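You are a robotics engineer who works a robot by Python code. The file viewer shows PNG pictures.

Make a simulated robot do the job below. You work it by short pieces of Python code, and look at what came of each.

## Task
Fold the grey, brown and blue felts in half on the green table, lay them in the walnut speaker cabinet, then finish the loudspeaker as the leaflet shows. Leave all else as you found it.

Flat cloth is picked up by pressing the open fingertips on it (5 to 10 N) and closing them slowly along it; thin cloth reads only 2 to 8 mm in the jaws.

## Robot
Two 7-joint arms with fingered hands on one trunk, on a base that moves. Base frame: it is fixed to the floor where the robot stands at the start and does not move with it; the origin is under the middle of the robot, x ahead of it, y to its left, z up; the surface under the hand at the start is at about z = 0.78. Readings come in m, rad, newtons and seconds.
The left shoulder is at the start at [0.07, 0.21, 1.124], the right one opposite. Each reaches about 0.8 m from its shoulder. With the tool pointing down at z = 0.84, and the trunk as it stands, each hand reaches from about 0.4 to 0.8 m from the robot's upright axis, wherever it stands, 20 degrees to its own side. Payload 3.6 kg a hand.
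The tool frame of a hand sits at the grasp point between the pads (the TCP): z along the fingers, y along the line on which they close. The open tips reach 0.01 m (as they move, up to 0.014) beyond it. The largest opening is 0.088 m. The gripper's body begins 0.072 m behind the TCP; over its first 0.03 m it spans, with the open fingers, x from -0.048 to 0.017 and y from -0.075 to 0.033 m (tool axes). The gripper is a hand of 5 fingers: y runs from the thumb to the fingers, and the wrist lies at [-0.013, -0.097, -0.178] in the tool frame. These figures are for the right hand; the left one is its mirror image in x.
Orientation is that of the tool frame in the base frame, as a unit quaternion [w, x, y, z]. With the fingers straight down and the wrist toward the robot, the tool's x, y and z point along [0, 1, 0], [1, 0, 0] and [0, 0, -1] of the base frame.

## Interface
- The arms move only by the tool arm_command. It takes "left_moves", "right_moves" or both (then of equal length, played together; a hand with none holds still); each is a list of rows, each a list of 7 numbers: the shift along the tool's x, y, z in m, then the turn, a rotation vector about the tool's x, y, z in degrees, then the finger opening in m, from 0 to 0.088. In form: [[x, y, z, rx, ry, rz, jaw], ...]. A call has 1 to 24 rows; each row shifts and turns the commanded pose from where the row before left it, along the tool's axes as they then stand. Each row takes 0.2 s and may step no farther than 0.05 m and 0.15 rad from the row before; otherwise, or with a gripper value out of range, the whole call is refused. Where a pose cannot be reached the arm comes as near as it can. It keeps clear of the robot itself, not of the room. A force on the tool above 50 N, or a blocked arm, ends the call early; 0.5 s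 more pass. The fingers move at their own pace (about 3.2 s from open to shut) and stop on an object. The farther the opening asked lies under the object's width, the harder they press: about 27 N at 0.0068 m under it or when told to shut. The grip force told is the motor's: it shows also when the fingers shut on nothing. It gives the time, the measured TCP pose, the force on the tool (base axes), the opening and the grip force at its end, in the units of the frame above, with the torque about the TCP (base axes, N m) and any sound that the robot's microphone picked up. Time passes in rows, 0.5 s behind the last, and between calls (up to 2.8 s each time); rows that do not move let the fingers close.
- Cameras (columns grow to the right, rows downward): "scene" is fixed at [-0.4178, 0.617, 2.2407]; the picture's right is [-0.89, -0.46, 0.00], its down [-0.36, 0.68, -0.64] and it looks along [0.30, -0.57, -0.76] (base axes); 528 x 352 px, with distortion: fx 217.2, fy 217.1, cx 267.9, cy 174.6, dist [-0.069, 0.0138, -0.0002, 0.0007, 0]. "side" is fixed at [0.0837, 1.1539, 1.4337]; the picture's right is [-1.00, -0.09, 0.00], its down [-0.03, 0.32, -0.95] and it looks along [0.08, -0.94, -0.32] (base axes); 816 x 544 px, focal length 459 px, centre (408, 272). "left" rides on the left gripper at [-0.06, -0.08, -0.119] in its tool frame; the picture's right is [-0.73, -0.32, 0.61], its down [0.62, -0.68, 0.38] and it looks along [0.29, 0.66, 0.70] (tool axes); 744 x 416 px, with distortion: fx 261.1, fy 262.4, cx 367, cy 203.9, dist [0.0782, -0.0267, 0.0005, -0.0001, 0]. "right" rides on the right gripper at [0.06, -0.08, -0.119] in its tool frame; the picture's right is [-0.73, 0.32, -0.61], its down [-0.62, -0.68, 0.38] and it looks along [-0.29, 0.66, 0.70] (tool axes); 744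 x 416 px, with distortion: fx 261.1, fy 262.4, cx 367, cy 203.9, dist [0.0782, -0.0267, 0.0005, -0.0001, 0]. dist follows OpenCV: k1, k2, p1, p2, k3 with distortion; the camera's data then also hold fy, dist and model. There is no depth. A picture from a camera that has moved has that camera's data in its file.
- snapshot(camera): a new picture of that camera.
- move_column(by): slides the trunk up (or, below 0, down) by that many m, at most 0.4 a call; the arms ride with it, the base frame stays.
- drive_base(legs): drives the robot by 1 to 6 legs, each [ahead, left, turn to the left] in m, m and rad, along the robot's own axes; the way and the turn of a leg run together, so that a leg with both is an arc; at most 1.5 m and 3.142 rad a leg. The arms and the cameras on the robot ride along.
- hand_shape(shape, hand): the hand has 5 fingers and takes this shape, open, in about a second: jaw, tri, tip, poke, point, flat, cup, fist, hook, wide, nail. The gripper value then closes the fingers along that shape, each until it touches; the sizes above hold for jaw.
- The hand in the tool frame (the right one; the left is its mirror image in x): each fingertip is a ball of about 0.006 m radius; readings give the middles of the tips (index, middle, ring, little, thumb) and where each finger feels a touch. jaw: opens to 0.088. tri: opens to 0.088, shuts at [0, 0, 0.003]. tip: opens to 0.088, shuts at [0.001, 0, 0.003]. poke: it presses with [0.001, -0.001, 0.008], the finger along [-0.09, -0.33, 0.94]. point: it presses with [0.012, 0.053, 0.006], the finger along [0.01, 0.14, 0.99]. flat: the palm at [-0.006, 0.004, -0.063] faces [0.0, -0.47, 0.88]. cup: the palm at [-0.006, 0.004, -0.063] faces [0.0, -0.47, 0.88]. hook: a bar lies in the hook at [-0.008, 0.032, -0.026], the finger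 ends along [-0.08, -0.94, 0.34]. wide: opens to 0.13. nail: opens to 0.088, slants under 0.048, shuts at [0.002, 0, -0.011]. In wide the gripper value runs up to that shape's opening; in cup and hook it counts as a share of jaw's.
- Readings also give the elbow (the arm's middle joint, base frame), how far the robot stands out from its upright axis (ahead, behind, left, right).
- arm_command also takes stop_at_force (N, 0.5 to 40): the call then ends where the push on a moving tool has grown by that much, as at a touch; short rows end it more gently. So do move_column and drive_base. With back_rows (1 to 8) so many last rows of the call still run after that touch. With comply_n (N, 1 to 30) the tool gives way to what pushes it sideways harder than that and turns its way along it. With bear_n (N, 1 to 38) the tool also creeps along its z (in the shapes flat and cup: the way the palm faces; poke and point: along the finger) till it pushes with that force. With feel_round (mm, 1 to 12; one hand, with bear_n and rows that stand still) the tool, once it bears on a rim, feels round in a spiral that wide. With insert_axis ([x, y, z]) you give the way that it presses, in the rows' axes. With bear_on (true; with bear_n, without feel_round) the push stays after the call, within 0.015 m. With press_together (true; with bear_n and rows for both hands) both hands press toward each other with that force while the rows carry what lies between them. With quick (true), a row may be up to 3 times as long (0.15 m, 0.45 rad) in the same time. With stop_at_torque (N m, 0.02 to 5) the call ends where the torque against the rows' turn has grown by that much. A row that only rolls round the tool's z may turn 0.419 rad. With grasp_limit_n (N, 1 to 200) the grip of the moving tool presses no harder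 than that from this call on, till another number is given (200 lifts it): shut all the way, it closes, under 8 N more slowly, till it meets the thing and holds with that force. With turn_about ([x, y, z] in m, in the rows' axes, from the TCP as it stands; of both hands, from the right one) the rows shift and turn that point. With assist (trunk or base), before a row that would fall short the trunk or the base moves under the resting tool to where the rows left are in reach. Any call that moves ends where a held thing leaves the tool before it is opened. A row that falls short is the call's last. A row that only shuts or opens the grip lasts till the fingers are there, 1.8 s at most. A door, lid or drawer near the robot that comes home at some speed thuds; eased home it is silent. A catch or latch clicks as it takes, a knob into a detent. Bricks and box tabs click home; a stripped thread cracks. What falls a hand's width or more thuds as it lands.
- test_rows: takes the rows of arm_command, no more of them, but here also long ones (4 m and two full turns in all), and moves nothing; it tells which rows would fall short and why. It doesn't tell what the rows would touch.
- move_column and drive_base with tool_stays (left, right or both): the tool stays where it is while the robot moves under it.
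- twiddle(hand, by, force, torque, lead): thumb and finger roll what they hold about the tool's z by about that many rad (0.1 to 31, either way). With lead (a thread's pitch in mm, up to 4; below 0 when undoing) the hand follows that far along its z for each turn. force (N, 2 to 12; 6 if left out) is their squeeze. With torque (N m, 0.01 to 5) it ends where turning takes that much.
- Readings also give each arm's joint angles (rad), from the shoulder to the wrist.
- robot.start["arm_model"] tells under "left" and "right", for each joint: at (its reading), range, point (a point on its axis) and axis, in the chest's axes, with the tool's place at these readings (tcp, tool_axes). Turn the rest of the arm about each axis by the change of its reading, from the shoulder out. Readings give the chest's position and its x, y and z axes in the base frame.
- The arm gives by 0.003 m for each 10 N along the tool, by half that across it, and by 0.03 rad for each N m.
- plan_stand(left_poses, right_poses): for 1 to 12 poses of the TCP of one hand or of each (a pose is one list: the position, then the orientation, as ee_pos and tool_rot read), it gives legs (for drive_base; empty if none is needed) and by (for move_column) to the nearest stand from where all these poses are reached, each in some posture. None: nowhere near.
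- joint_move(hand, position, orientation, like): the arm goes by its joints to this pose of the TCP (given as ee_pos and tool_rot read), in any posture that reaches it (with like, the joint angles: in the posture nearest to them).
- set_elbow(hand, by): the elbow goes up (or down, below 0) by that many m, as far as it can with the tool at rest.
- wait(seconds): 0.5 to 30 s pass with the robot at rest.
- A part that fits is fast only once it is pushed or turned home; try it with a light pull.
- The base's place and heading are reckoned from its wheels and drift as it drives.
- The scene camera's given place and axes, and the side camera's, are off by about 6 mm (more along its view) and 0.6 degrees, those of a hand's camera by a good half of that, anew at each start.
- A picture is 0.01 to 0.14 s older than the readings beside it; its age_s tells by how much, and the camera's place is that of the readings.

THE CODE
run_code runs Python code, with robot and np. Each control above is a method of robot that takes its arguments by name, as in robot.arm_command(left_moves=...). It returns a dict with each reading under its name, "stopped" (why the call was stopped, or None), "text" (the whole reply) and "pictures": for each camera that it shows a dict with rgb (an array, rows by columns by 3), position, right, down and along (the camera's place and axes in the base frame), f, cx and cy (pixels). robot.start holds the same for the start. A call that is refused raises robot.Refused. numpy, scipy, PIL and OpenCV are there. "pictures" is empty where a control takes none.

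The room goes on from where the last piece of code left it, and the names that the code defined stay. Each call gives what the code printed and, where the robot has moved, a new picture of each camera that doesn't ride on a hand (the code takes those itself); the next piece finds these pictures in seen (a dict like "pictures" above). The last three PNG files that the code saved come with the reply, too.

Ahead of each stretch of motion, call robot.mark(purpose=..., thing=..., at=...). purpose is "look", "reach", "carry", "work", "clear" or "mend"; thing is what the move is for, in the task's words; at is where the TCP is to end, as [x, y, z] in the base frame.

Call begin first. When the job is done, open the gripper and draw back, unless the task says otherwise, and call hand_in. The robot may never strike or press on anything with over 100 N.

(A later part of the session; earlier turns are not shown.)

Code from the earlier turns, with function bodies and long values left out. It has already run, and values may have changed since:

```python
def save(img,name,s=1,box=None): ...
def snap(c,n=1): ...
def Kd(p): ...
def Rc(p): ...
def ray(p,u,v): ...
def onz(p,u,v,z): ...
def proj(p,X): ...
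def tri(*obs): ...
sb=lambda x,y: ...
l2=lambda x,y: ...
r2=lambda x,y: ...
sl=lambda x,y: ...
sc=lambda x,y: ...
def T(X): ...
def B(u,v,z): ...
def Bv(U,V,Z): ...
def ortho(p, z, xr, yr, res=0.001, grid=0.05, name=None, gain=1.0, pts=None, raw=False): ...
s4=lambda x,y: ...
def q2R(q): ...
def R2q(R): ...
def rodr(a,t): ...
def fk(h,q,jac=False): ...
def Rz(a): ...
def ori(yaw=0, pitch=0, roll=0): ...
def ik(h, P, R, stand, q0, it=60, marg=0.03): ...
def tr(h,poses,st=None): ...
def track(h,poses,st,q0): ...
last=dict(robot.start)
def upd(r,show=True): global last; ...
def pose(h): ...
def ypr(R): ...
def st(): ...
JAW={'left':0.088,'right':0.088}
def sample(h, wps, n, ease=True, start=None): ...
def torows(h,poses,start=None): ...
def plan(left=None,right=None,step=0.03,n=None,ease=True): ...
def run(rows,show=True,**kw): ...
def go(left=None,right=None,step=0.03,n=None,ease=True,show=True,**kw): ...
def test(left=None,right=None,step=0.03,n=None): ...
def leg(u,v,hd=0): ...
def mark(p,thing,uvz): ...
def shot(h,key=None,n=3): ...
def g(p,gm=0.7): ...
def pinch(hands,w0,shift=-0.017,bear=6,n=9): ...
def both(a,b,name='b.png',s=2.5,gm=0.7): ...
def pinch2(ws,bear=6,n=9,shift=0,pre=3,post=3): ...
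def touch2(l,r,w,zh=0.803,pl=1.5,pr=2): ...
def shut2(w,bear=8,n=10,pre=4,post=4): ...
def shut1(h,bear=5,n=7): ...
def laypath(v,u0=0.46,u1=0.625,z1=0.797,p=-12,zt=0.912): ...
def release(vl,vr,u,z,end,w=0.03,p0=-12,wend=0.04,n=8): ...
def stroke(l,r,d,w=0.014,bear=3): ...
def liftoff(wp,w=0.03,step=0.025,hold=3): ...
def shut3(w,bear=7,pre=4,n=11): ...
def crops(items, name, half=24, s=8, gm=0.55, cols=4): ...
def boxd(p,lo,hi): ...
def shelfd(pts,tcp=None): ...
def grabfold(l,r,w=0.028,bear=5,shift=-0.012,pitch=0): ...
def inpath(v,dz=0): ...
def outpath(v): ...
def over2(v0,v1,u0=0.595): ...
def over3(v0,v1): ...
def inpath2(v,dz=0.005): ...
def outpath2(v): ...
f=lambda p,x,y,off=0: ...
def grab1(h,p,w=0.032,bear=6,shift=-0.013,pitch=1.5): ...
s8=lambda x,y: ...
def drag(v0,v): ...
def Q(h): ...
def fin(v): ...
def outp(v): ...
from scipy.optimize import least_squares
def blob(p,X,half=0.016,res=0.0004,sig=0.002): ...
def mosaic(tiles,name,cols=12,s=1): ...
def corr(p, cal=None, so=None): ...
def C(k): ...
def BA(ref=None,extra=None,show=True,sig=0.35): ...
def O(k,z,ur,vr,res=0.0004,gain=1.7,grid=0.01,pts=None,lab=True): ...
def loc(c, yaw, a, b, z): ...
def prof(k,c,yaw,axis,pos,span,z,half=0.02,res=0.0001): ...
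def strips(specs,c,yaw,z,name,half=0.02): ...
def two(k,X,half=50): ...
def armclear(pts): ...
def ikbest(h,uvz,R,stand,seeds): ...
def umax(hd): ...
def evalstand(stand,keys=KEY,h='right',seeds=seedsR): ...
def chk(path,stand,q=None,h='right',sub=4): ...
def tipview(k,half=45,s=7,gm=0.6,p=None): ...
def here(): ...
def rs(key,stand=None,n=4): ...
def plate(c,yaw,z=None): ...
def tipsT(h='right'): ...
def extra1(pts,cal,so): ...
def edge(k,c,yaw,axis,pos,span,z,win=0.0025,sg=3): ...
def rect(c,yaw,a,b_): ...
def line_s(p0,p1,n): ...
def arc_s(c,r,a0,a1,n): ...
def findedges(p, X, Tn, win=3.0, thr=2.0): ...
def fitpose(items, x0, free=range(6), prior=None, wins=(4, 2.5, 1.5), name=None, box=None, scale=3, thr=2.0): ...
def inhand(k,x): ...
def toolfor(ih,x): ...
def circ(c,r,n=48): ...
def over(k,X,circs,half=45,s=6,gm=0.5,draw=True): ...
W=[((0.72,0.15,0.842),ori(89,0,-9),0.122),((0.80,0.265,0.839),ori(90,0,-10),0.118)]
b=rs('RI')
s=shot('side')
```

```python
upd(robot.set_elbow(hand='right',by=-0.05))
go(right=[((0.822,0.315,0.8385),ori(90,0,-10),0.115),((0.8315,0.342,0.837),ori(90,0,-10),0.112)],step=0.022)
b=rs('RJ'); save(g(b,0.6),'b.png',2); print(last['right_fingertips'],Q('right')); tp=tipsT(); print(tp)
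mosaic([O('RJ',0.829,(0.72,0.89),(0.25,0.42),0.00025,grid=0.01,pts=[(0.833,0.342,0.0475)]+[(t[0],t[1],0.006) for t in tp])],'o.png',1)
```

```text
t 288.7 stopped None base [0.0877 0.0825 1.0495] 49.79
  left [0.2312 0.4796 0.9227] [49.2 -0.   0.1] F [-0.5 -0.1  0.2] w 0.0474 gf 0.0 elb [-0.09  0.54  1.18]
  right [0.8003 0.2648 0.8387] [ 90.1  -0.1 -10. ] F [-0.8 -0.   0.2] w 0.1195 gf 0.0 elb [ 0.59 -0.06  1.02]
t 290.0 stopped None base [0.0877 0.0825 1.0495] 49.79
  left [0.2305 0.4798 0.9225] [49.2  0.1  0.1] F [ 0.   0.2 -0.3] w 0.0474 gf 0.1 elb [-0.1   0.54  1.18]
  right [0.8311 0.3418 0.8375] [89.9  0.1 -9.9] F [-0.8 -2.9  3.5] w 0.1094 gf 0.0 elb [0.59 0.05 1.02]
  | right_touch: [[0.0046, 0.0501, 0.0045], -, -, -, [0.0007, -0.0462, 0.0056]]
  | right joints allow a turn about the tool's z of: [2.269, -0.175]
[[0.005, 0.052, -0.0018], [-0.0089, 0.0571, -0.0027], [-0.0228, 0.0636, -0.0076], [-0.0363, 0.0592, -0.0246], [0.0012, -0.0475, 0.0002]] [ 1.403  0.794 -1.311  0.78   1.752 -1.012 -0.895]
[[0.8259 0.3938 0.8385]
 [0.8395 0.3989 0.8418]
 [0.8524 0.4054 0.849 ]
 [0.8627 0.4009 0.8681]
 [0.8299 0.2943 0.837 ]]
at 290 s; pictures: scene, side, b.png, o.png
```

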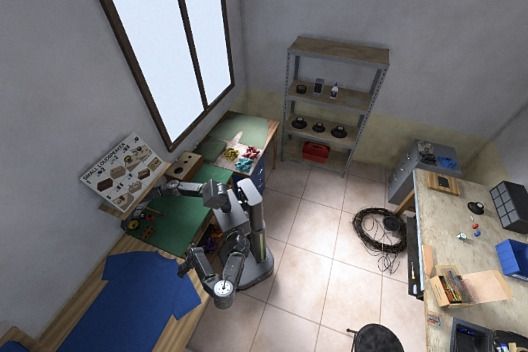

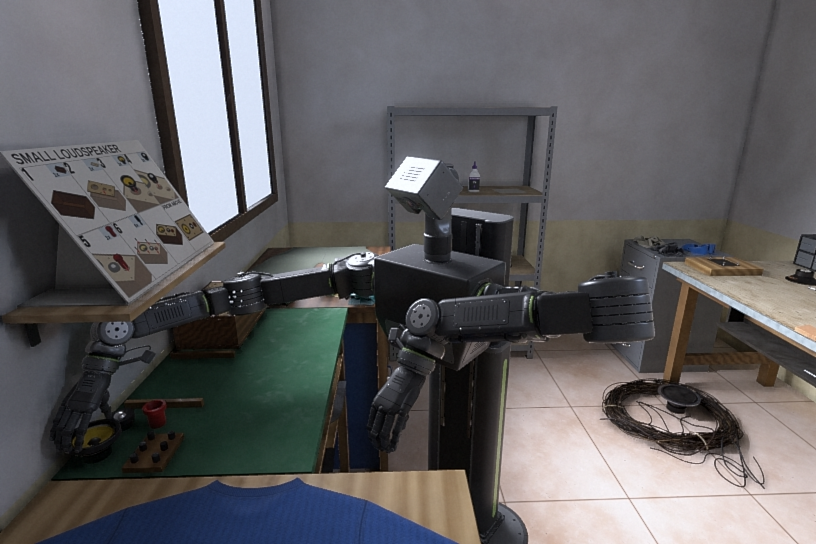

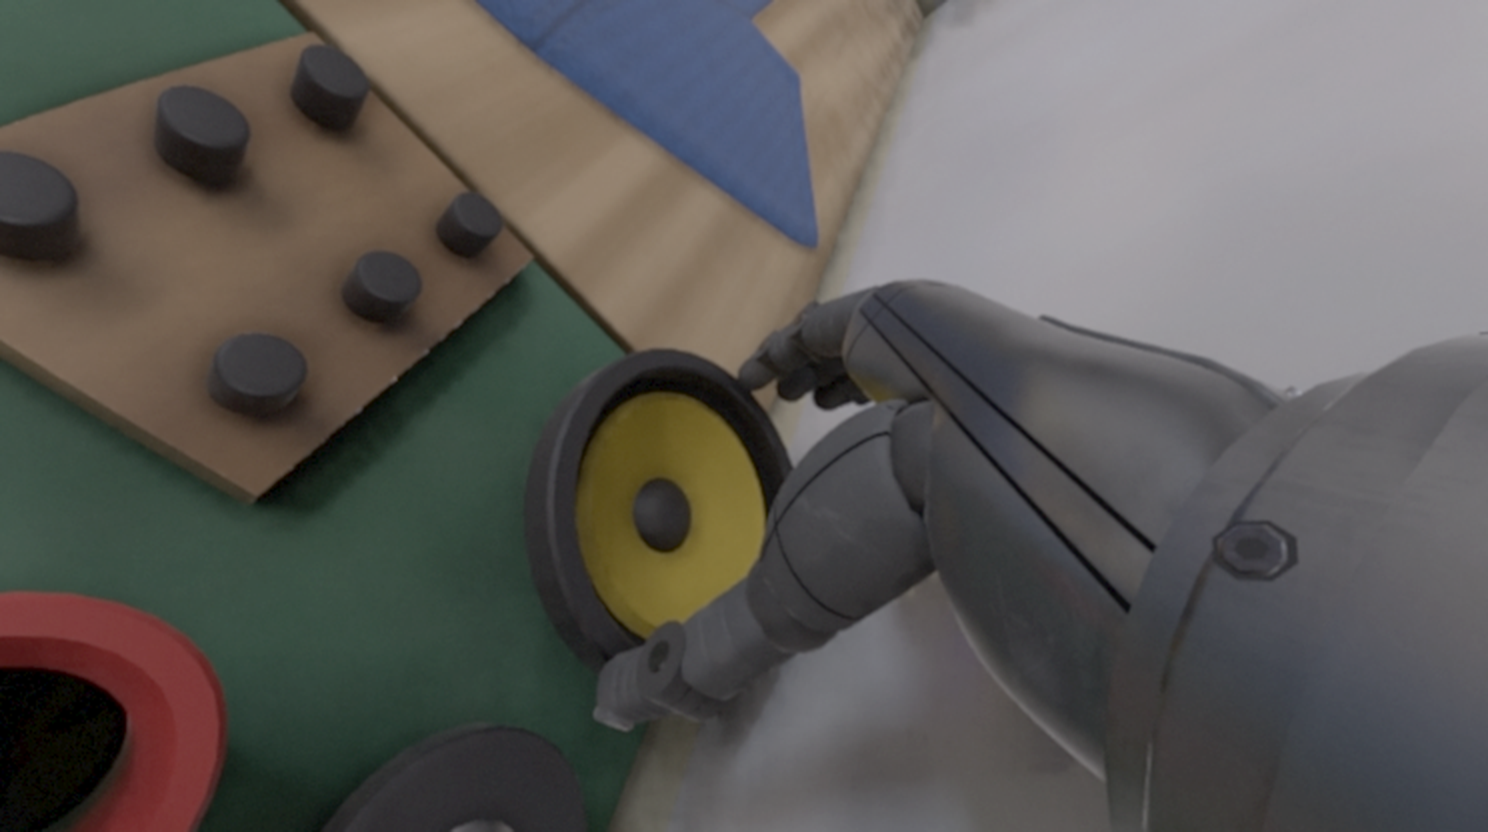

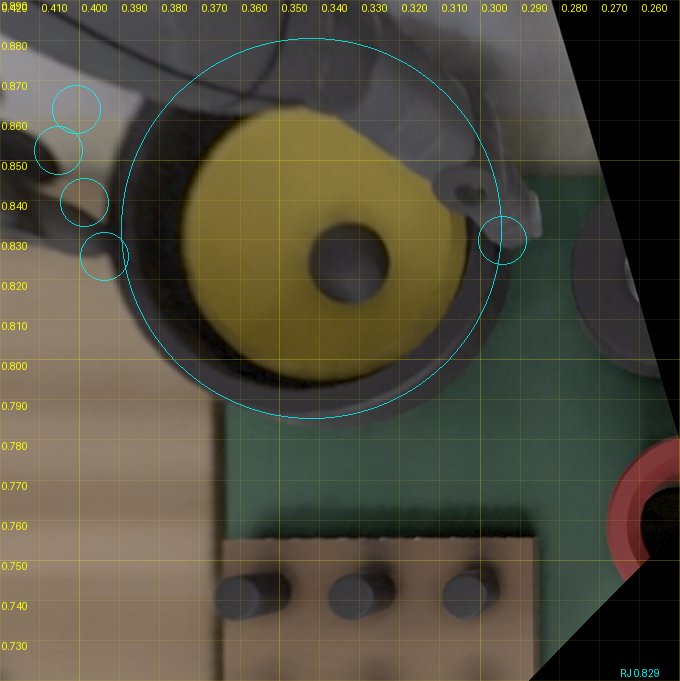

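```python
def fitcirc(keys,c,r,arcs=None,freer=True,freez=True,wins=(4,2.5,1.5),thr=1.5,n=60,pr=None):
    x=np.r_[c,r].astype(float); free=[0,1]+([2] if freez else [])+([3] if freer else []); x0=x.copy()
    ps=[C(k) if isinstance(k,str) else k for k in keys]; arcs=arcs or [(0,355)]*len(ps)
    def S(x,ar): a=np.radians(np.linspace(*ar,n)); return x[:3]+x[3]*np.c_[np.cos(a),np.sin(a),0*a],np.c_[-np.sin(a),np.cos(a),0*a]
    for win in wins:
        E=[findedges(p,*S(x,ar),win,thr) for p,ar in zip(ps,arcs)]
        def f(y):
            z=x.copy(); z[free]=y
            return np.concatenate([(((proj(p,Bv(*S(z,ar)[0].T))-q)*nn).sum(1))[ok]/0.3 for p,ar,(q,nn,ok) in zip(ps,arcs,E)]+[((z-x0)/0.01)[free]])
        So=least_squares(f,x[free],loss='cauchy',f_scale=1.5,x_scale=0.001); x[free]=So.x
    print('circle',x.round(4),'n',len(So.fun),'med',round(np.median(np.abs(So.fun))*0.3,2)); return x
po=fitcirc(['RI','RJ'],(0.7585,0.246,0.83),0.023,[(-60,150),(0,110)])
pi_=fitcirc(['RI','RJ'],(0.7585,0.246,0.83),0.0175,[(-200,-40),(20,100)])
PIN={}
for i,u in enumerate((0.6955,0.7355)):
    for j,v in enumerate((0.312,0.344,0.376)):
        PIN[i,j]=fitcirc(['RI','RJ'],(u,v,0.812),0.006,[(10,170),(-30,170)] if i else [(20,190),(40,200)],n=24)
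w1=fitcirc(['RJ'],(0.8335,0.3425,0.831),0.0475,[(60,160)],freez=False,freer=False); w2=fitcirc(['RI'],(0.8335,0.3425,0.831),0.0475,[(110,165)],freez=False,freer=False)
mosaic([over(k,(0.716,0.344,0.81),[(p[:3],p[3]) for p in PIN.values()],hf,s_) for k,hf,s_ in [('RI',90,4),('RJ',130,3)]],'o.png',2)
mosaic([over(k,(0.833,0.342,0.825),[(w1[:3],0.0475),(w1[:3]-[0,0,0.012],0.0475),(w1[:3]*[1,1,0]+[0,0,0.781],0.021)],90,4) for k in ['RI','RJ']],'o2.png',2)
```

```text
circle [0.7581 0.2458 0.8291 0.0228] n 100 med 0.15
circle [0.7586 0.2458 0.8327 0.0177] n 106 med 0.21
circle [0.6984 0.3069 0.8177 0.0076] n 26 med 0.19
circle [0.6983 0.3416 0.813  0.0066] n 38 med 0.13
circle [0.6932 0.38   0.8047 0.0084] n 38 med 0.27
circle [0.7355 0.3097 0.8169 0.0058] n 30 med 0.29
circle [0.7388 0.341  0.8149 0.0062] n 42 med 0.15
circle [0.7368 0.3824 0.8044 0.0066] n 48 med 0.13
circle [0.8337 0.3442 0.831  0.0475] n 60 med 0.23
circle [0.8319 0.3424 0.831  0.0475] n 57 med 0.1
at 290 s; pictures: o.png, o2.png
```

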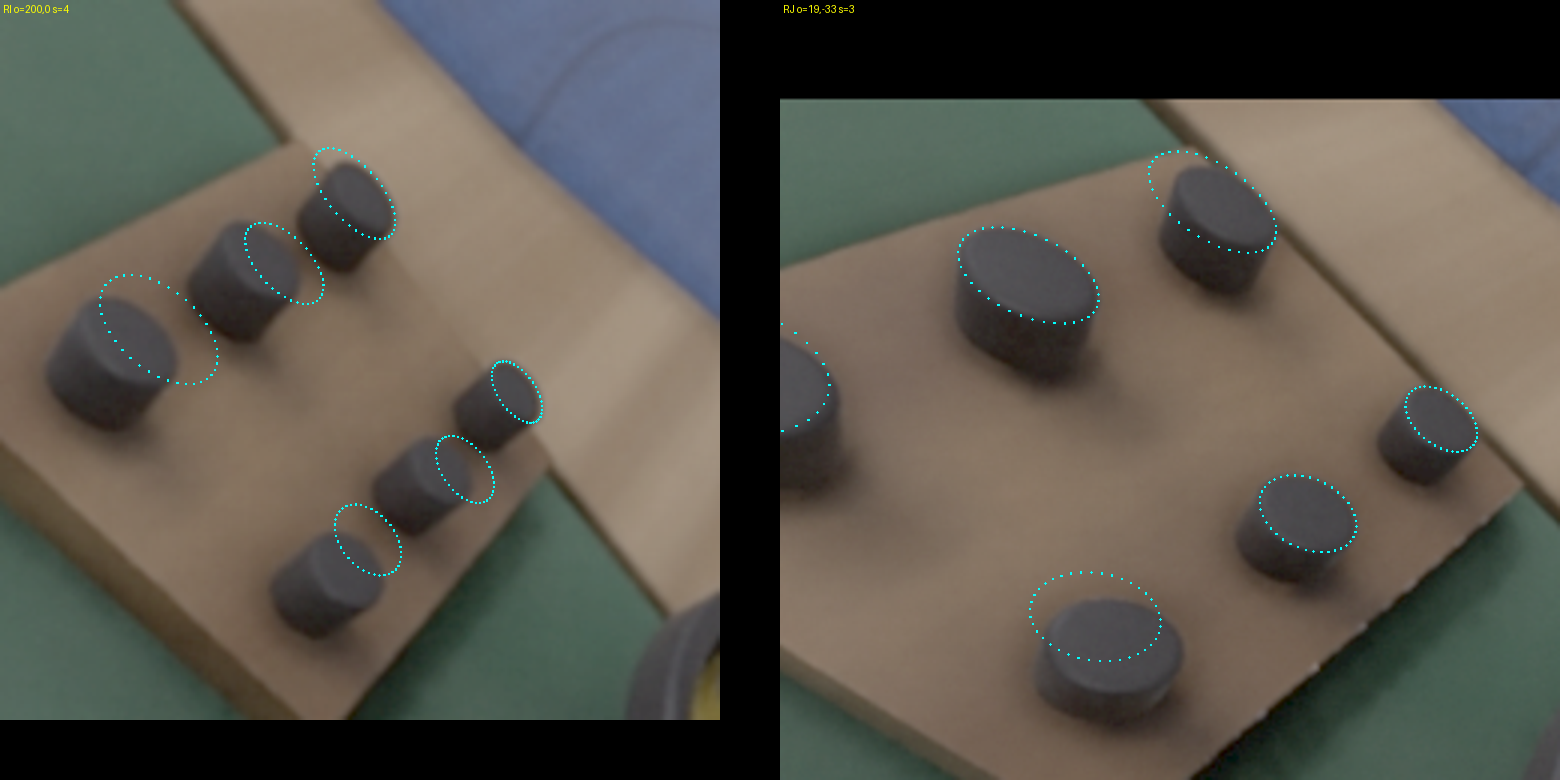

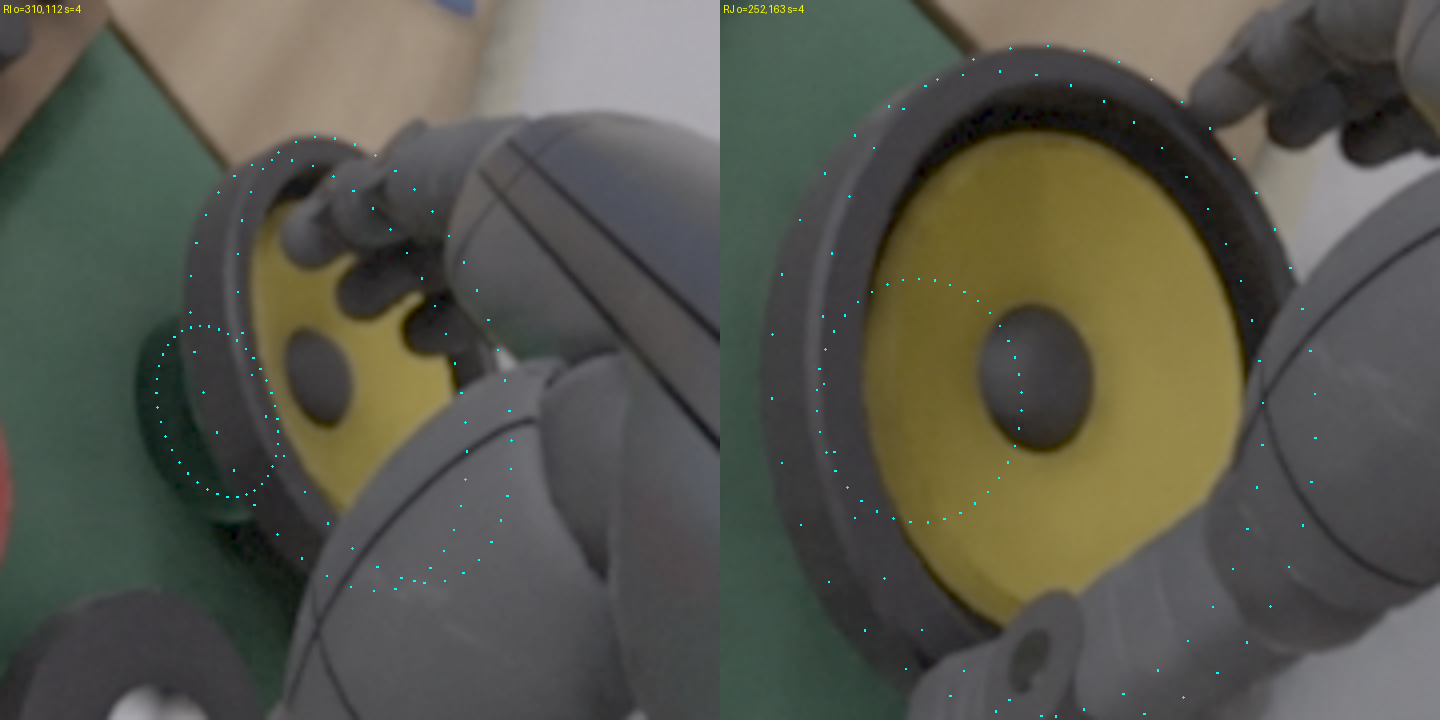

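```python
mark('reach','woofer',(0.8315,0.3425,0.8235))
R=ori(90,0,-10); P_,R_=pose('right'); p0=T(P_)
ps=[(B(p0[0],p0[1],p0[2]+dz),R,0.122) for dz in (0.002,0.003,0.003)]+[(B(0.8315,0.3425,z),R,0.122) for z in (0.838,0.833,0.828,0.8245,0.8235)]
r=run({'right_moves':torows('right',ps)}); print(last['right_fingertips']); print(tipsT())
b=rs('RK'); save(g(b,0.6),'b.png',2)
```

```text
t 292.1 stopped None base [0.0877 0.0825 1.0495] 49.79
  left [0.2306 0.4801 0.9224] [49.2 -0.   0.1] F [-0.2 -0.3 -0.4] w 0.0474 gf 0.1 elb [-0.1   0.54  1.18]
  right [0.832  0.3427 0.8231] [ 89.9   0.1 -10. ] F [-0.3 -0.3  0.4] w 0.1227 gf 0.2 elb [0.59 0.05 1.01]
  | right joints allow a turn about the tool's z of: [2.269, -0.175]
[[0.0046, 0.0666, -0.0088], [-0.009, 0.0678, -0.0081], [-0.0231, 0.068, -0.0117], [-0.0386, 0.0636, -0.0292], [0.0, -0.0667, -0.0091]]
[[0.8261 0.4093 0.8311]
 [0.8396 0.4105 0.8327]
 [0.8528 0.4106 0.8387]
 [0.8651 0.4062 0.8586]
 [0.8304 0.276  0.832 ]]
at 292 s; pictures: scene, side, b.png
```

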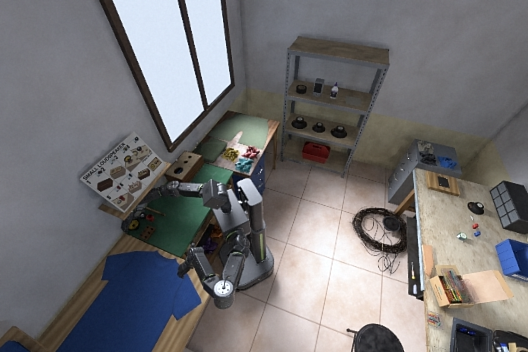

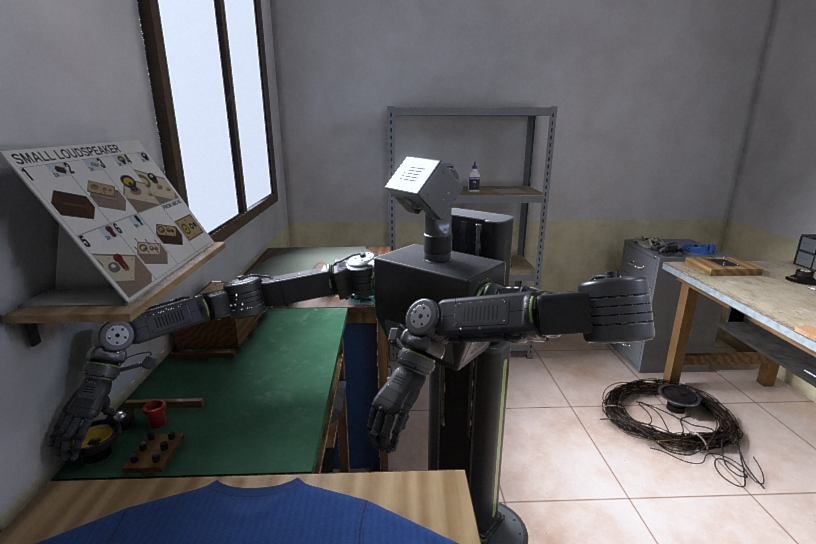

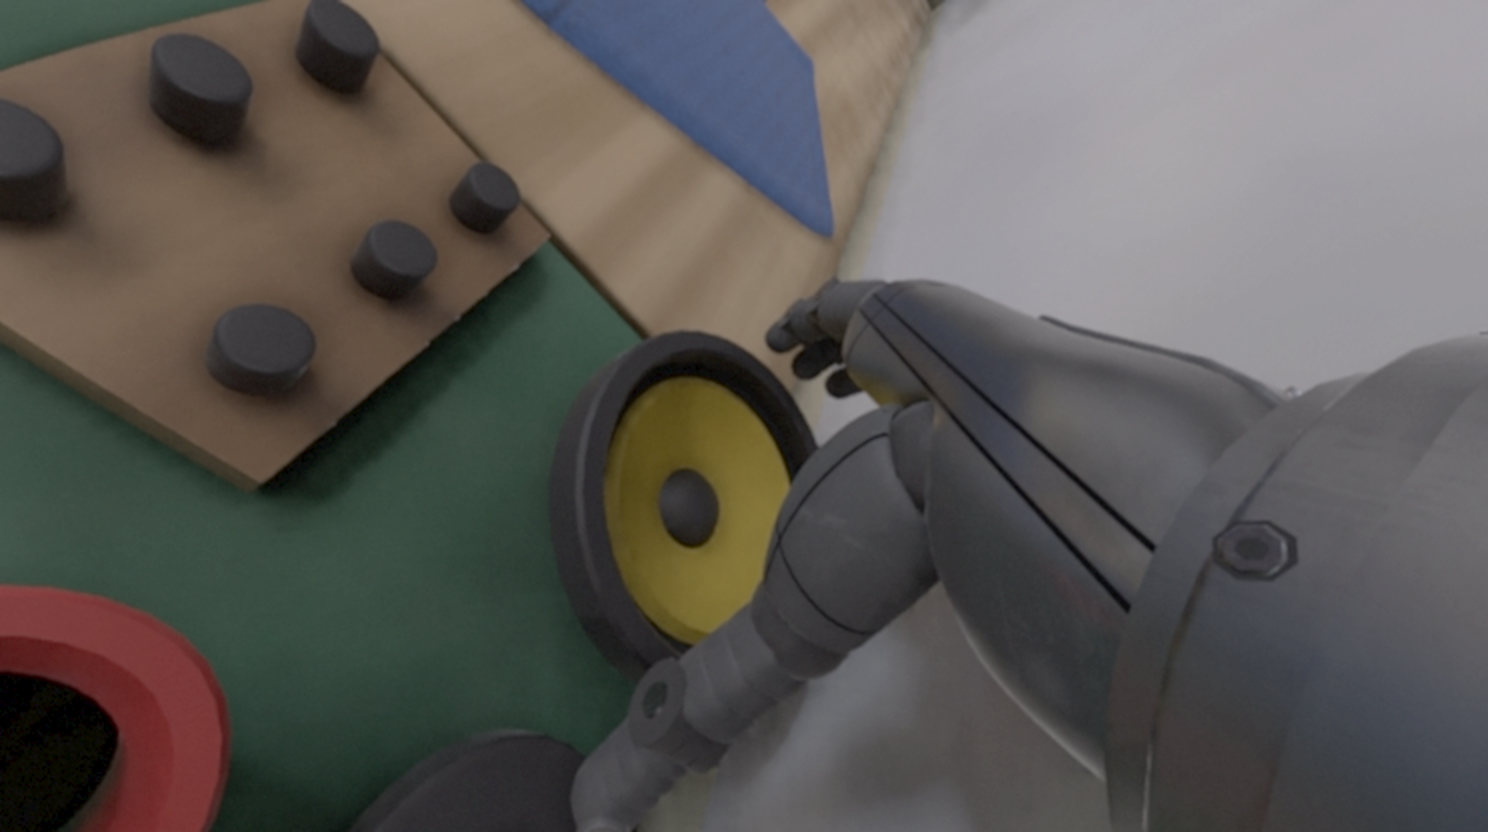

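```python
r=upd(robot.arm_command(right_moves=[[0,0,0.0005,0,0,0,0.08],[0,0,0,0,0,0,0.08],[0,0,0,0,0,0,0.08]],grasp_limit_n=22)); JAW['right']=0.08
print(last['right_fingertips'],last['right_wrist_torque']); print(tipsT())
b=rs('RL'); save(g(b,0.6),'b.png',2)
for i,u in enumerate((0.695,0.7365)):
    for j,v in enumerate((0.316,0.349,0.382)):
        PIN[i,j]=fitcirc(['RI','RJ','RK'],(u,v,0.805),0.0065,[(0,355)]*3,n=36)
mosaic([over(k,(0.716,0.344,0.805),[(p[:3],p[3]) for p in PIN.values()],hf,s_) for k,hf,s_ in [('RI',90,4),('RK',130,3)]],'o.png',2)
```

```text
t 294.0 stopped stopped in row 3 (right hand): the held thing left the tool; the commanded pose is now the measured one base [0.0877 0.0825 1.0494] 49.79
  left [0.2306 0.4806 0.9221] [49.2 -0.   0.1] F [ 0.2 -0.1 -0.5] w 0.0474 gf 0.1 elb [-0.1   0.54  1.18]
  right [0.8313 0.3466 0.8262] [90.   0.7 -9.9] F [-0.3  3.6  2.2] w 0.1006 gf 5.1 elb [0.59 0.05 1.01]
  | left_mean force: [-0.14, -0.16, -0.3]
  | right_mean force: [-0.89, 3.57, 3.79]
  | right_touch: [[0.0054, 0.0447, -0.0068], -, -, -, -]
  | right joints allow a turn about the tool's z of: [2.269, -0.175]
  | stopped in row 3 (right hand): the held thing left the tool; the commanded pose is now the measured one
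[[0.0059, 0.0534, 0.0011], [-0.0099, 0.0534, -0.0001], [-0.0222, 0.0507, 0.0002], [-0.0361, 0.0479, -0.0158], [-0.0009, -0.059, -0.0042]] [-0.02, 0.02, -0.01]
[[0.8257 0.4    0.8247]
 [0.8411 0.4    0.8286]
 [0.8532 0.3973 0.8304]
 [0.8642 0.3942 0.8485]
 [0.8315 0.2876 0.8298]]
circle [0.6941 0.3155 0.8021 0.0068] n 58 med 0.28
circle [0.6949 0.3464 0.8056 0.0068] n 107 med 0.19
circle [0.6944 0.3813 0.805  0.0068] n 94 med 0.21
circle [0.7374 0.3154 0.8023 0.0069] n 74 med 0.25
circle [0.7373 0.3468 0.8053 0.0068] n 108 med 0.23
circle [0.7368 0.382  0.8045 0.0068] n 103 med 0.2
at 294 s; pictures: scene, side, b.png, o.png
```

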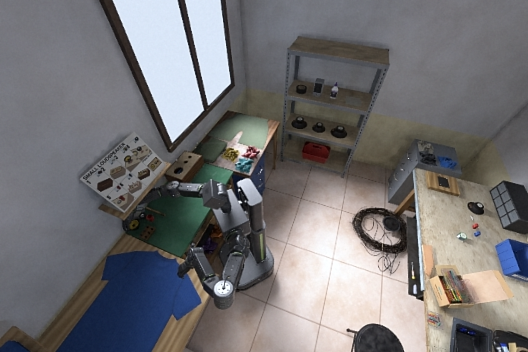

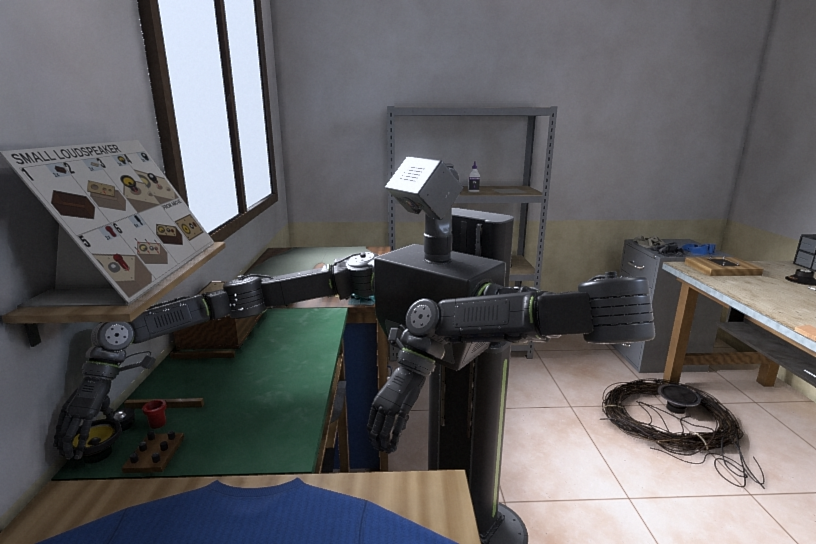

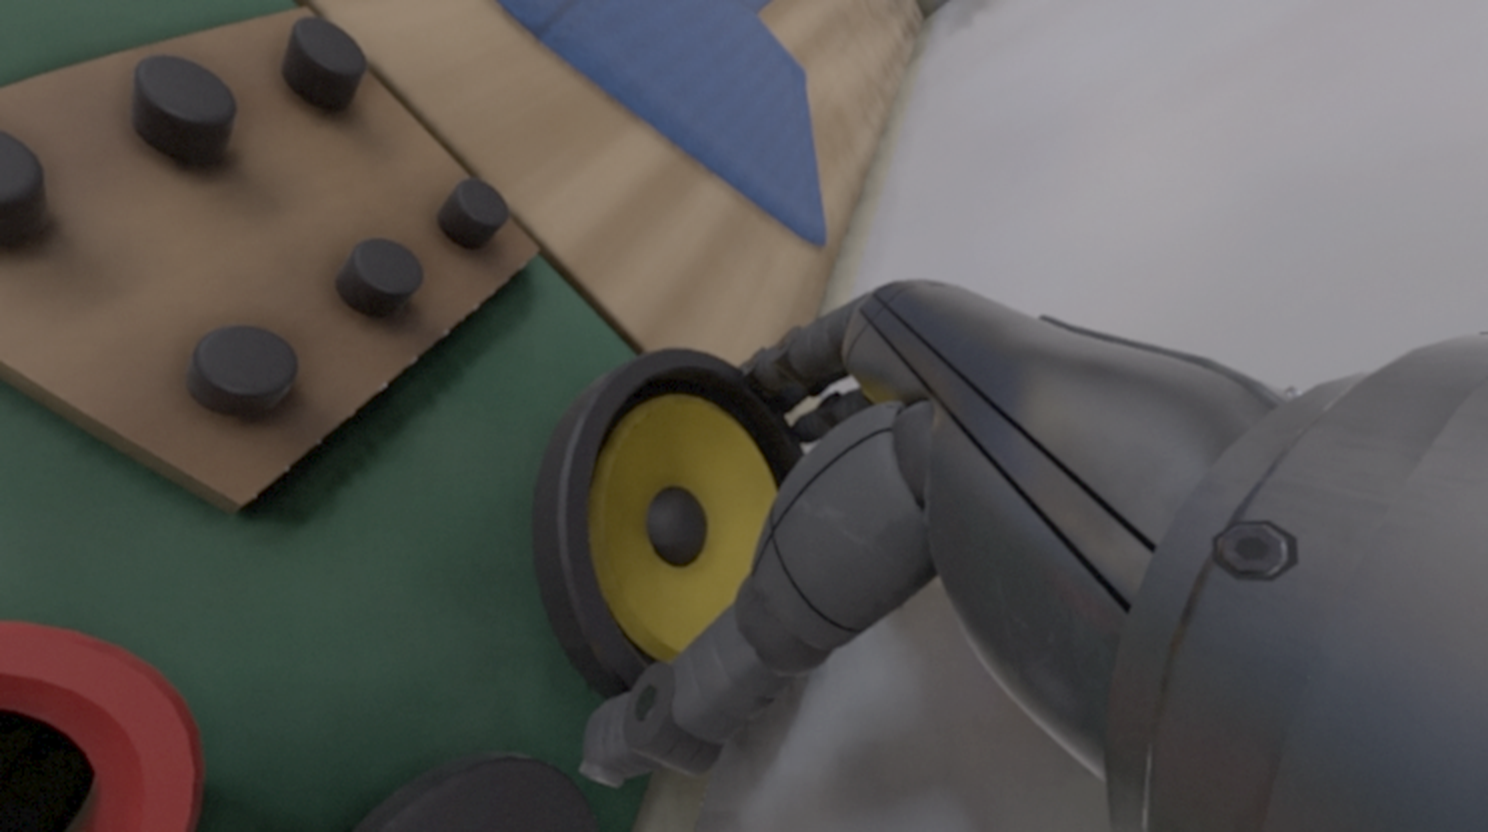

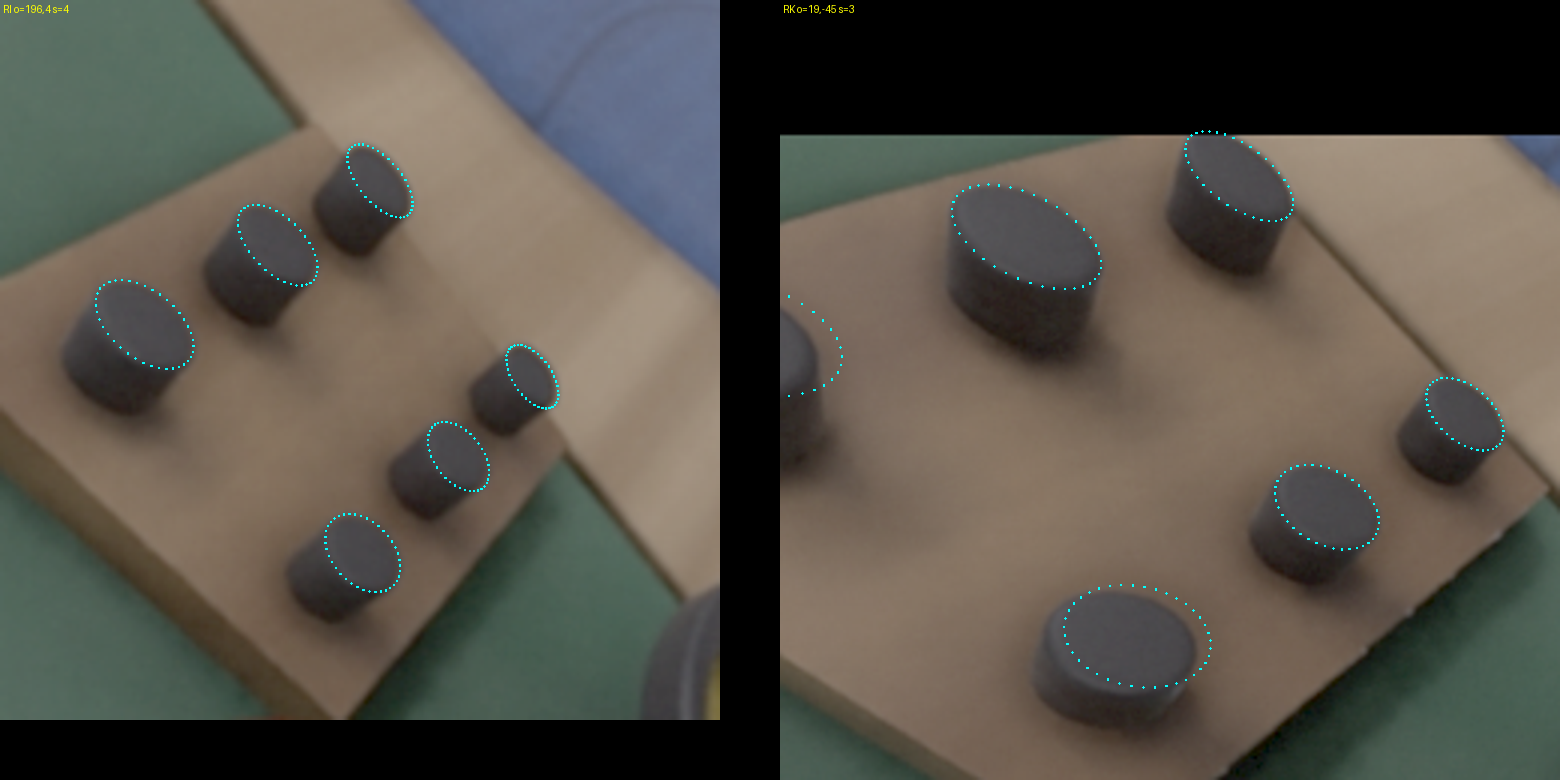

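```python
print(last['text'])
for k in ['RJ','RK','RL']:
    w=fitcirc([k],(0.8330,0.3435,0.830),0.048,[(45,150)],freez=False,freer=False)
    y=fitcirc([k],(0.8325,0.343,0.822),0.0375,[(30,200)],freez=False,freer=True)
mosaic([tipview(k,100,4) for k in ['RK','RL']],'o.png',2)
s=shot('side',n=6); save(g(s,0.55),'s.png',10,(30,370,150,480))
```

```text
t: 294.0
left_ee_pos: [0.1694, 0.5054, 0.9221]
left_tool_rot: [-0.001, 0.29, 0.957, 0.0]
left_force: [0.2, -0.1, -0.5]
left_mean force: [-0.14, -0.16, -0.3]
left_wrist_torque: [0.03, 0.0, 0.0]
left_gripper_width: 0.0474
left_gripper_force: 0.1
left_shape: jaw
left_fingertips: [[-0.005, 0.0308, 0.003], [0.0093, 0.0304, 0.0037], [0.0232, 0.0297, 0.0002], [0.035, 0.032, -0.0101], [-0.0003, -0.0307, 0.0026]]
left_joint angles: [2.3, 0.911, -2.107, 2.519, -1.937, 1.258, -1.494]
left_elbow: [-0.162, 0.527, 1.177]
right_ee_pos: [0.7821, 0.4467, 0.8262]
right_tool_rot: [0.086, -0.061, 0.994, 0.011]
right_force: [-0.7, 3.5, 2.2]
right_mean force: [-0.89, 3.57, 3.79]
right_wrist_torque: [-0.02, 0.02, -0.01]
right_gripper_width: 0.1006
right_gripper_force: 5.1
right_shape: wide
right_fingertips: [[0.0059, 0.0534, 0.0011], [-0.0099, 0.0534, -0.0001], [-0.0222, 0.0507, 0.0002], [-0.0361, 0.0479, -0.0158], [-0.0009, -0.059, -0.0042]]
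right_touch: [[0.0054, 0.0447, -0.0068], -, -, -, -]
right_joint angles: [1.377, 0.775, -1.293, 0.754, 1.758, -0.991, -0.92]
right_elbow: [0.582, 0.124, 1.011]
right joints allow a turn about the tool's z of: [2.269, -0.175]
trunk travel left (down, up): [-0.585, 0.355]
robot x, y, heading: [0.0768, 0.0927, 0.993]
stands out: [0.75, 0.27, 0.51, 0.5]
chest position: [0.077, 0.0932, 1.0494]
chest axes: [[0.5487, 0.836, -0.0031], [-0.836, 0.5487, 0.0], [0.0017, 0.0026, 1.0]]
stopped in row 3 (right hand): the held thing left the tool; the commanded pose is now the measured one
circle [0.8346 0.3449 0.83   0.048 ] n 56 med 0.2
circle [0.8347 0.3438 0.822  0.0371] n 63 med 0.1
circle [0.8344 0.3449 0.83   0.048 ] n 58 med 0.19
circle [0.8344 0.3441 0.822  0.037 ] n 58 med 0.1
circle [0.8341 0.3434 0.83   0.048 ] n 43 med 0.14
circle [0.8342 0.3429 0.822  0.0367] n 60 med 0.15
at 294 s; pictures: o.png, s.png
```

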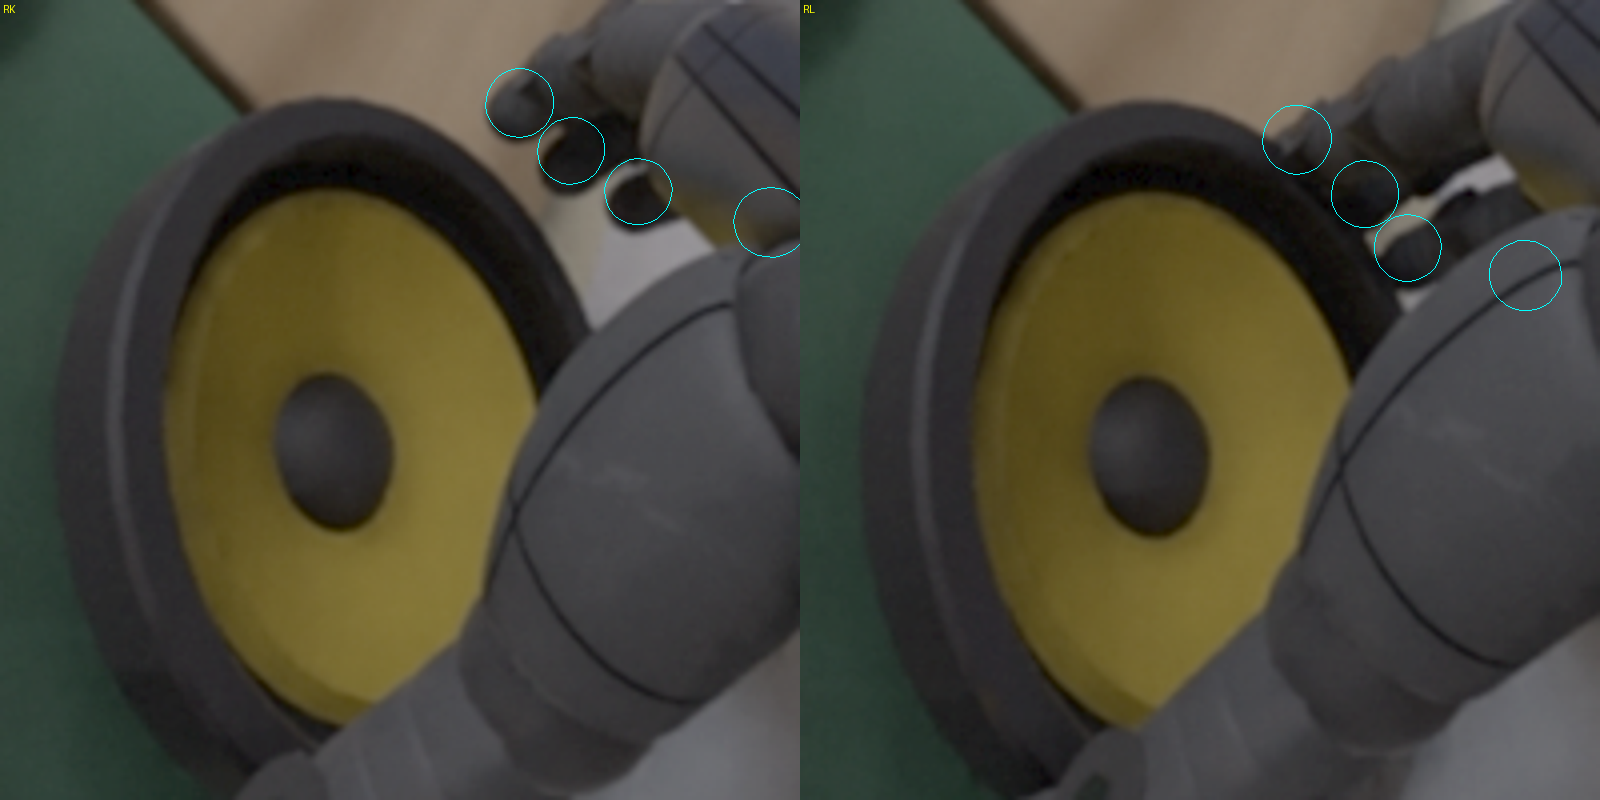

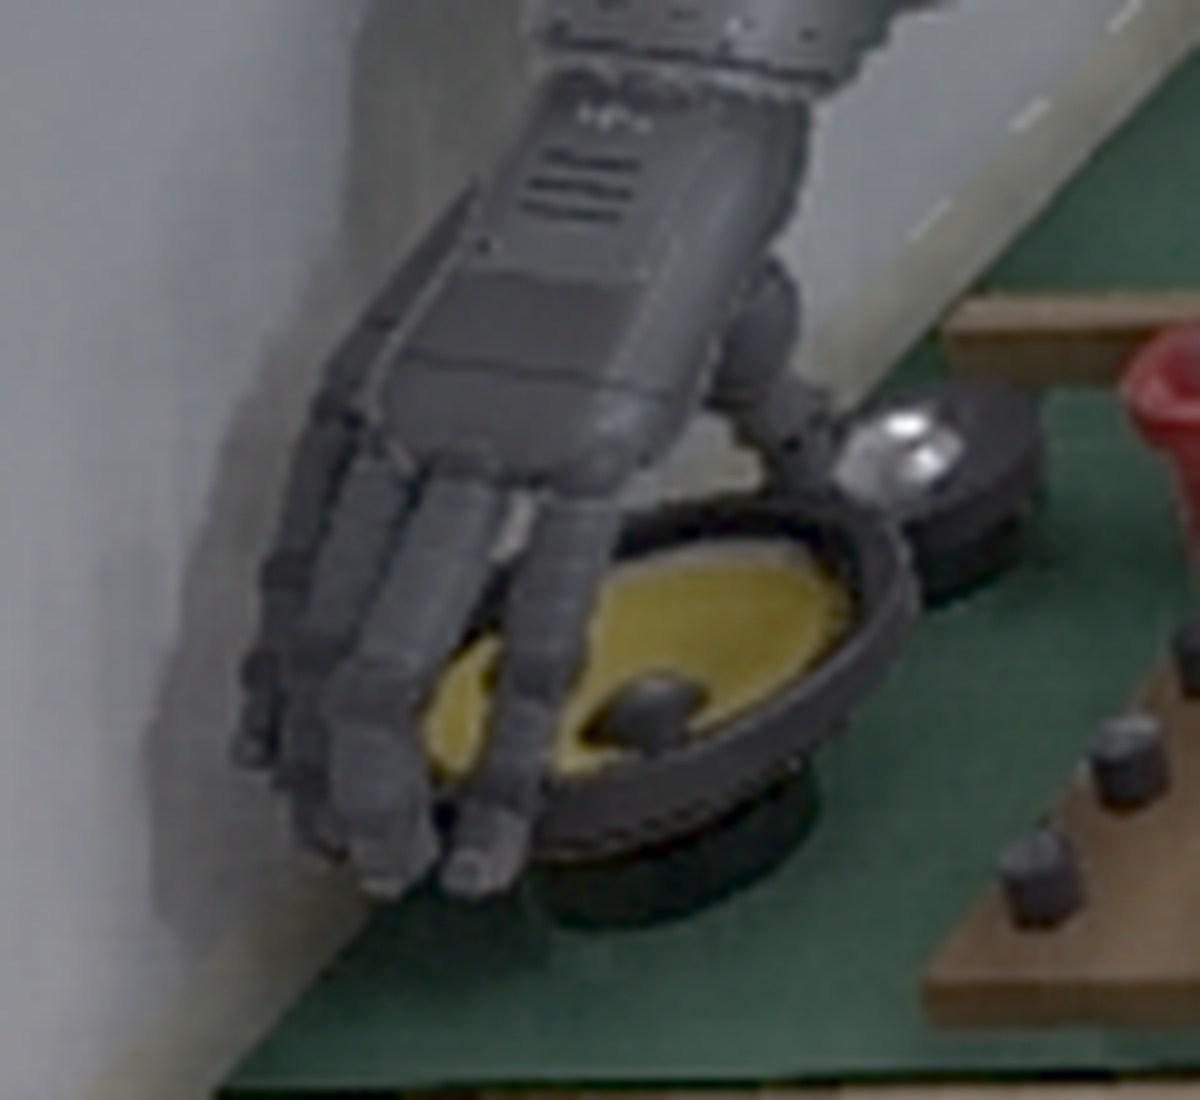

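```python
r=upd(robot.arm_command(right_moves=[[0,-0.002,0,0,0,0,0.085],[0,0,0,0,0,0,0.085],[0,0,0,0,0,0,0.085],[0,0,0,0,0,0,0.085]],grasp_limit_n=22)); JAW['right']=0.085
print(last['right_fingertips'],last['right_wrist_torque']); print(tipsT())
b=rs('RM'); save(g(b,0.6),'b.png',2)
```

```text
t 295.6 stopped None base [0.0877 0.0825 1.0495] 49.79
  left [0.2302 0.4804 0.9223] [49.2 -0.   0.1] F [-0.2 -0.2 -0.5] w 0.0474 gf 0.1 elb [-0.1   0.54  1.18]
  right [0.8316 0.344  0.8269] [ 89.8   0.4 -10. ] F [0.8 2.2 5. ] w 0.0915 gf 15.8 elb [0.59 0.05 1.01]
  | left_mean force: [-0.15, -0.17, -0.32]
  | right_mean force: [0.36, 2.35, 4.6]
  | right_touch: [[0.0048, 0.0452, -0.0073], [-0.009, 0.0442, 0.0027], [-0.0216, 0.042, 0.0005], -, [-0.0011, -0.0499, -0.0054]]
  | right joints allow a turn about the tool's z of: [2.269, -0.175]
[[0.0044, 0.0511, 0.0012], [-0.0098, 0.049, 0.0024], [-0.0231, 0.0455, 0.0005], [-0.0368, 0.0416, -0.0126], [0.0001, -0.0544, -0.0015]] [-0.15, 0.01, 0.01]
[[0.8276 0.3951 0.8253]
 [0.8418 0.3929 0.8266]
 [0.8545 0.3894 0.8308]
 [0.8657 0.3853 0.846 ]
 [0.8311 0.2895 0.828 ]]
at 296 s; pictures: scene, side, b.png
```

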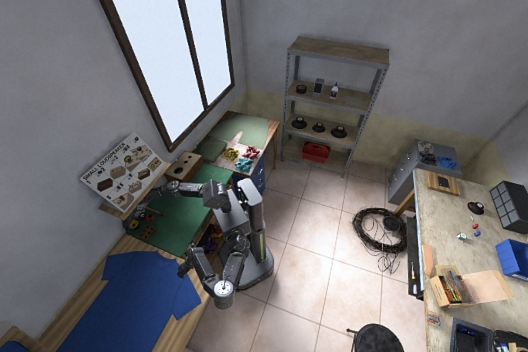

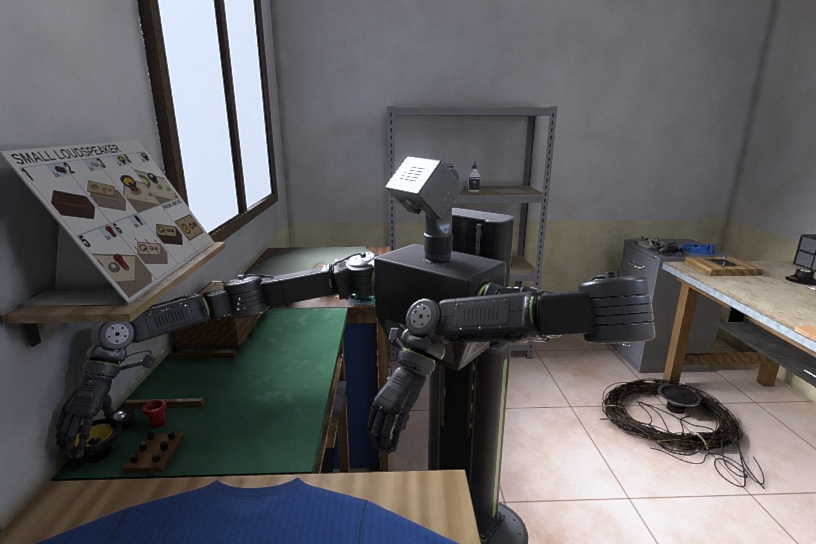

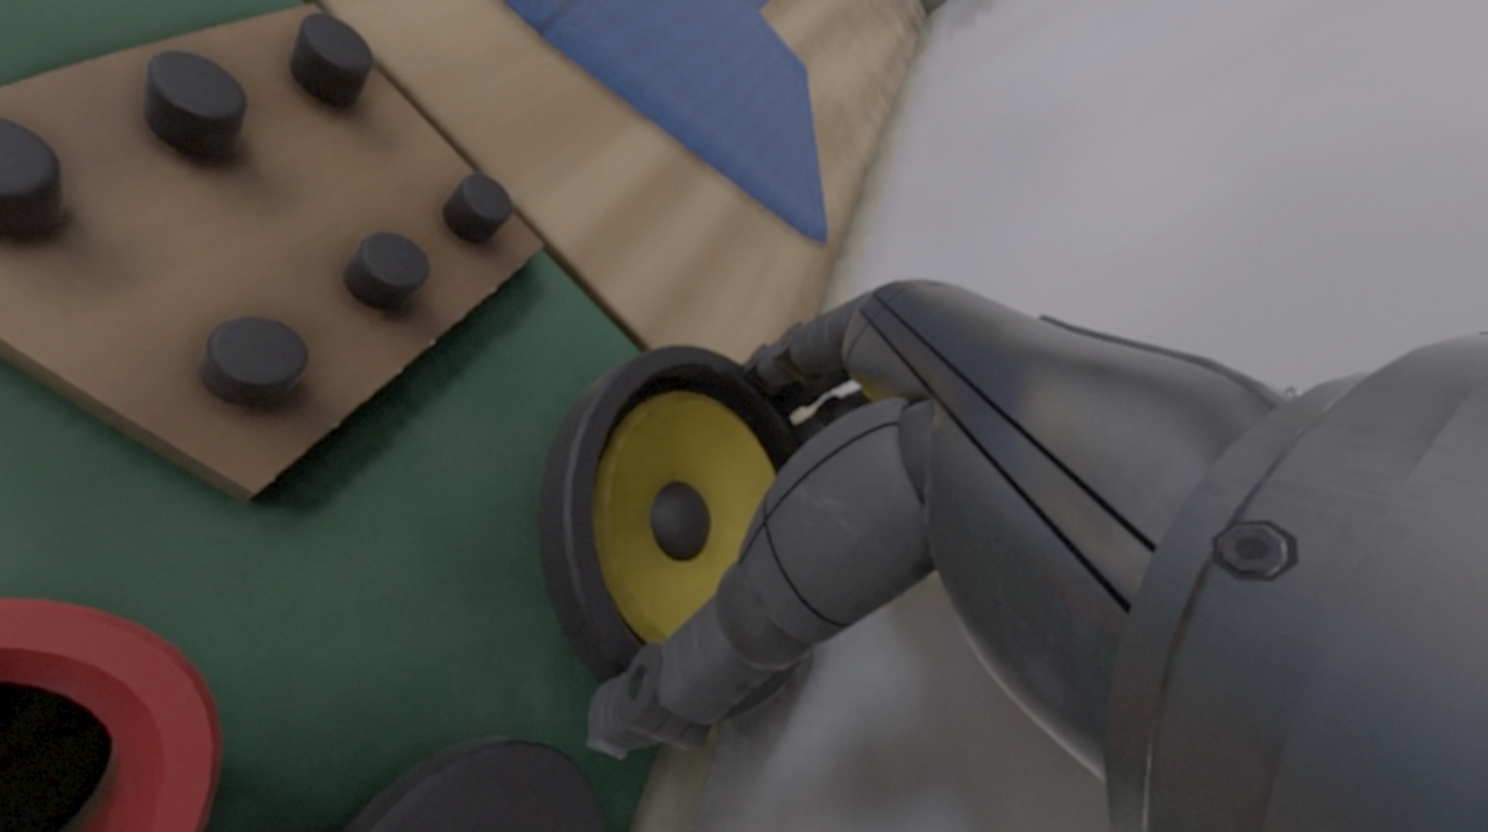

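```python
mark('carry','woofer',(0.778,-0.186,0.897))
JAW['right']=0.08
R=pose('right')[1]
go(right=[((0.8312,0.3425,0.833),R,0.08),((0.829,0.342,0.842),R,0.08)],n=6)
print(last['right_fingertips'],last['right_wrist_torque'])
b=rs('RN'); save(g(b,0.6),'b.png',2)
s=shot('side',n=4); save(g(s,0.55),'s.png',8,(30,370,150,480))
```

```text
t 297.4 stopped None base [0.0877 0.0825 1.0496] 49.79
  left [0.2298 0.4804 0.9225] [49.3  0.1  0.1] F [0.  0.  0.3] w 0.0474 gf 0.0 elb [-0.1   0.54  1.18]
  right [0.8281 0.3433 0.8433] [ 90.    0.6 -10. ] F [-1.3  3.8  2.2] w 0.0515 gf 0.1 elb [0.59 0.04 1.02]
  | right_touch: [[0.003, 0.032, 0.0068], -, -, -, -]
  | right joints allow a turn about the tool's z of: [2.269, -0.175]
[[0.0052, 0.0355, 0.0061], [-0.0089, 0.0391, 0.0037], [-0.0229, 0.0403, 0.0004], [-0.0368, 0.0416, -0.0126], [-0.0008, -0.031, 0.003]] [0.07, -0.07, -0.02]
at 298 s; pictures: scene, side, b.png, s.png
```

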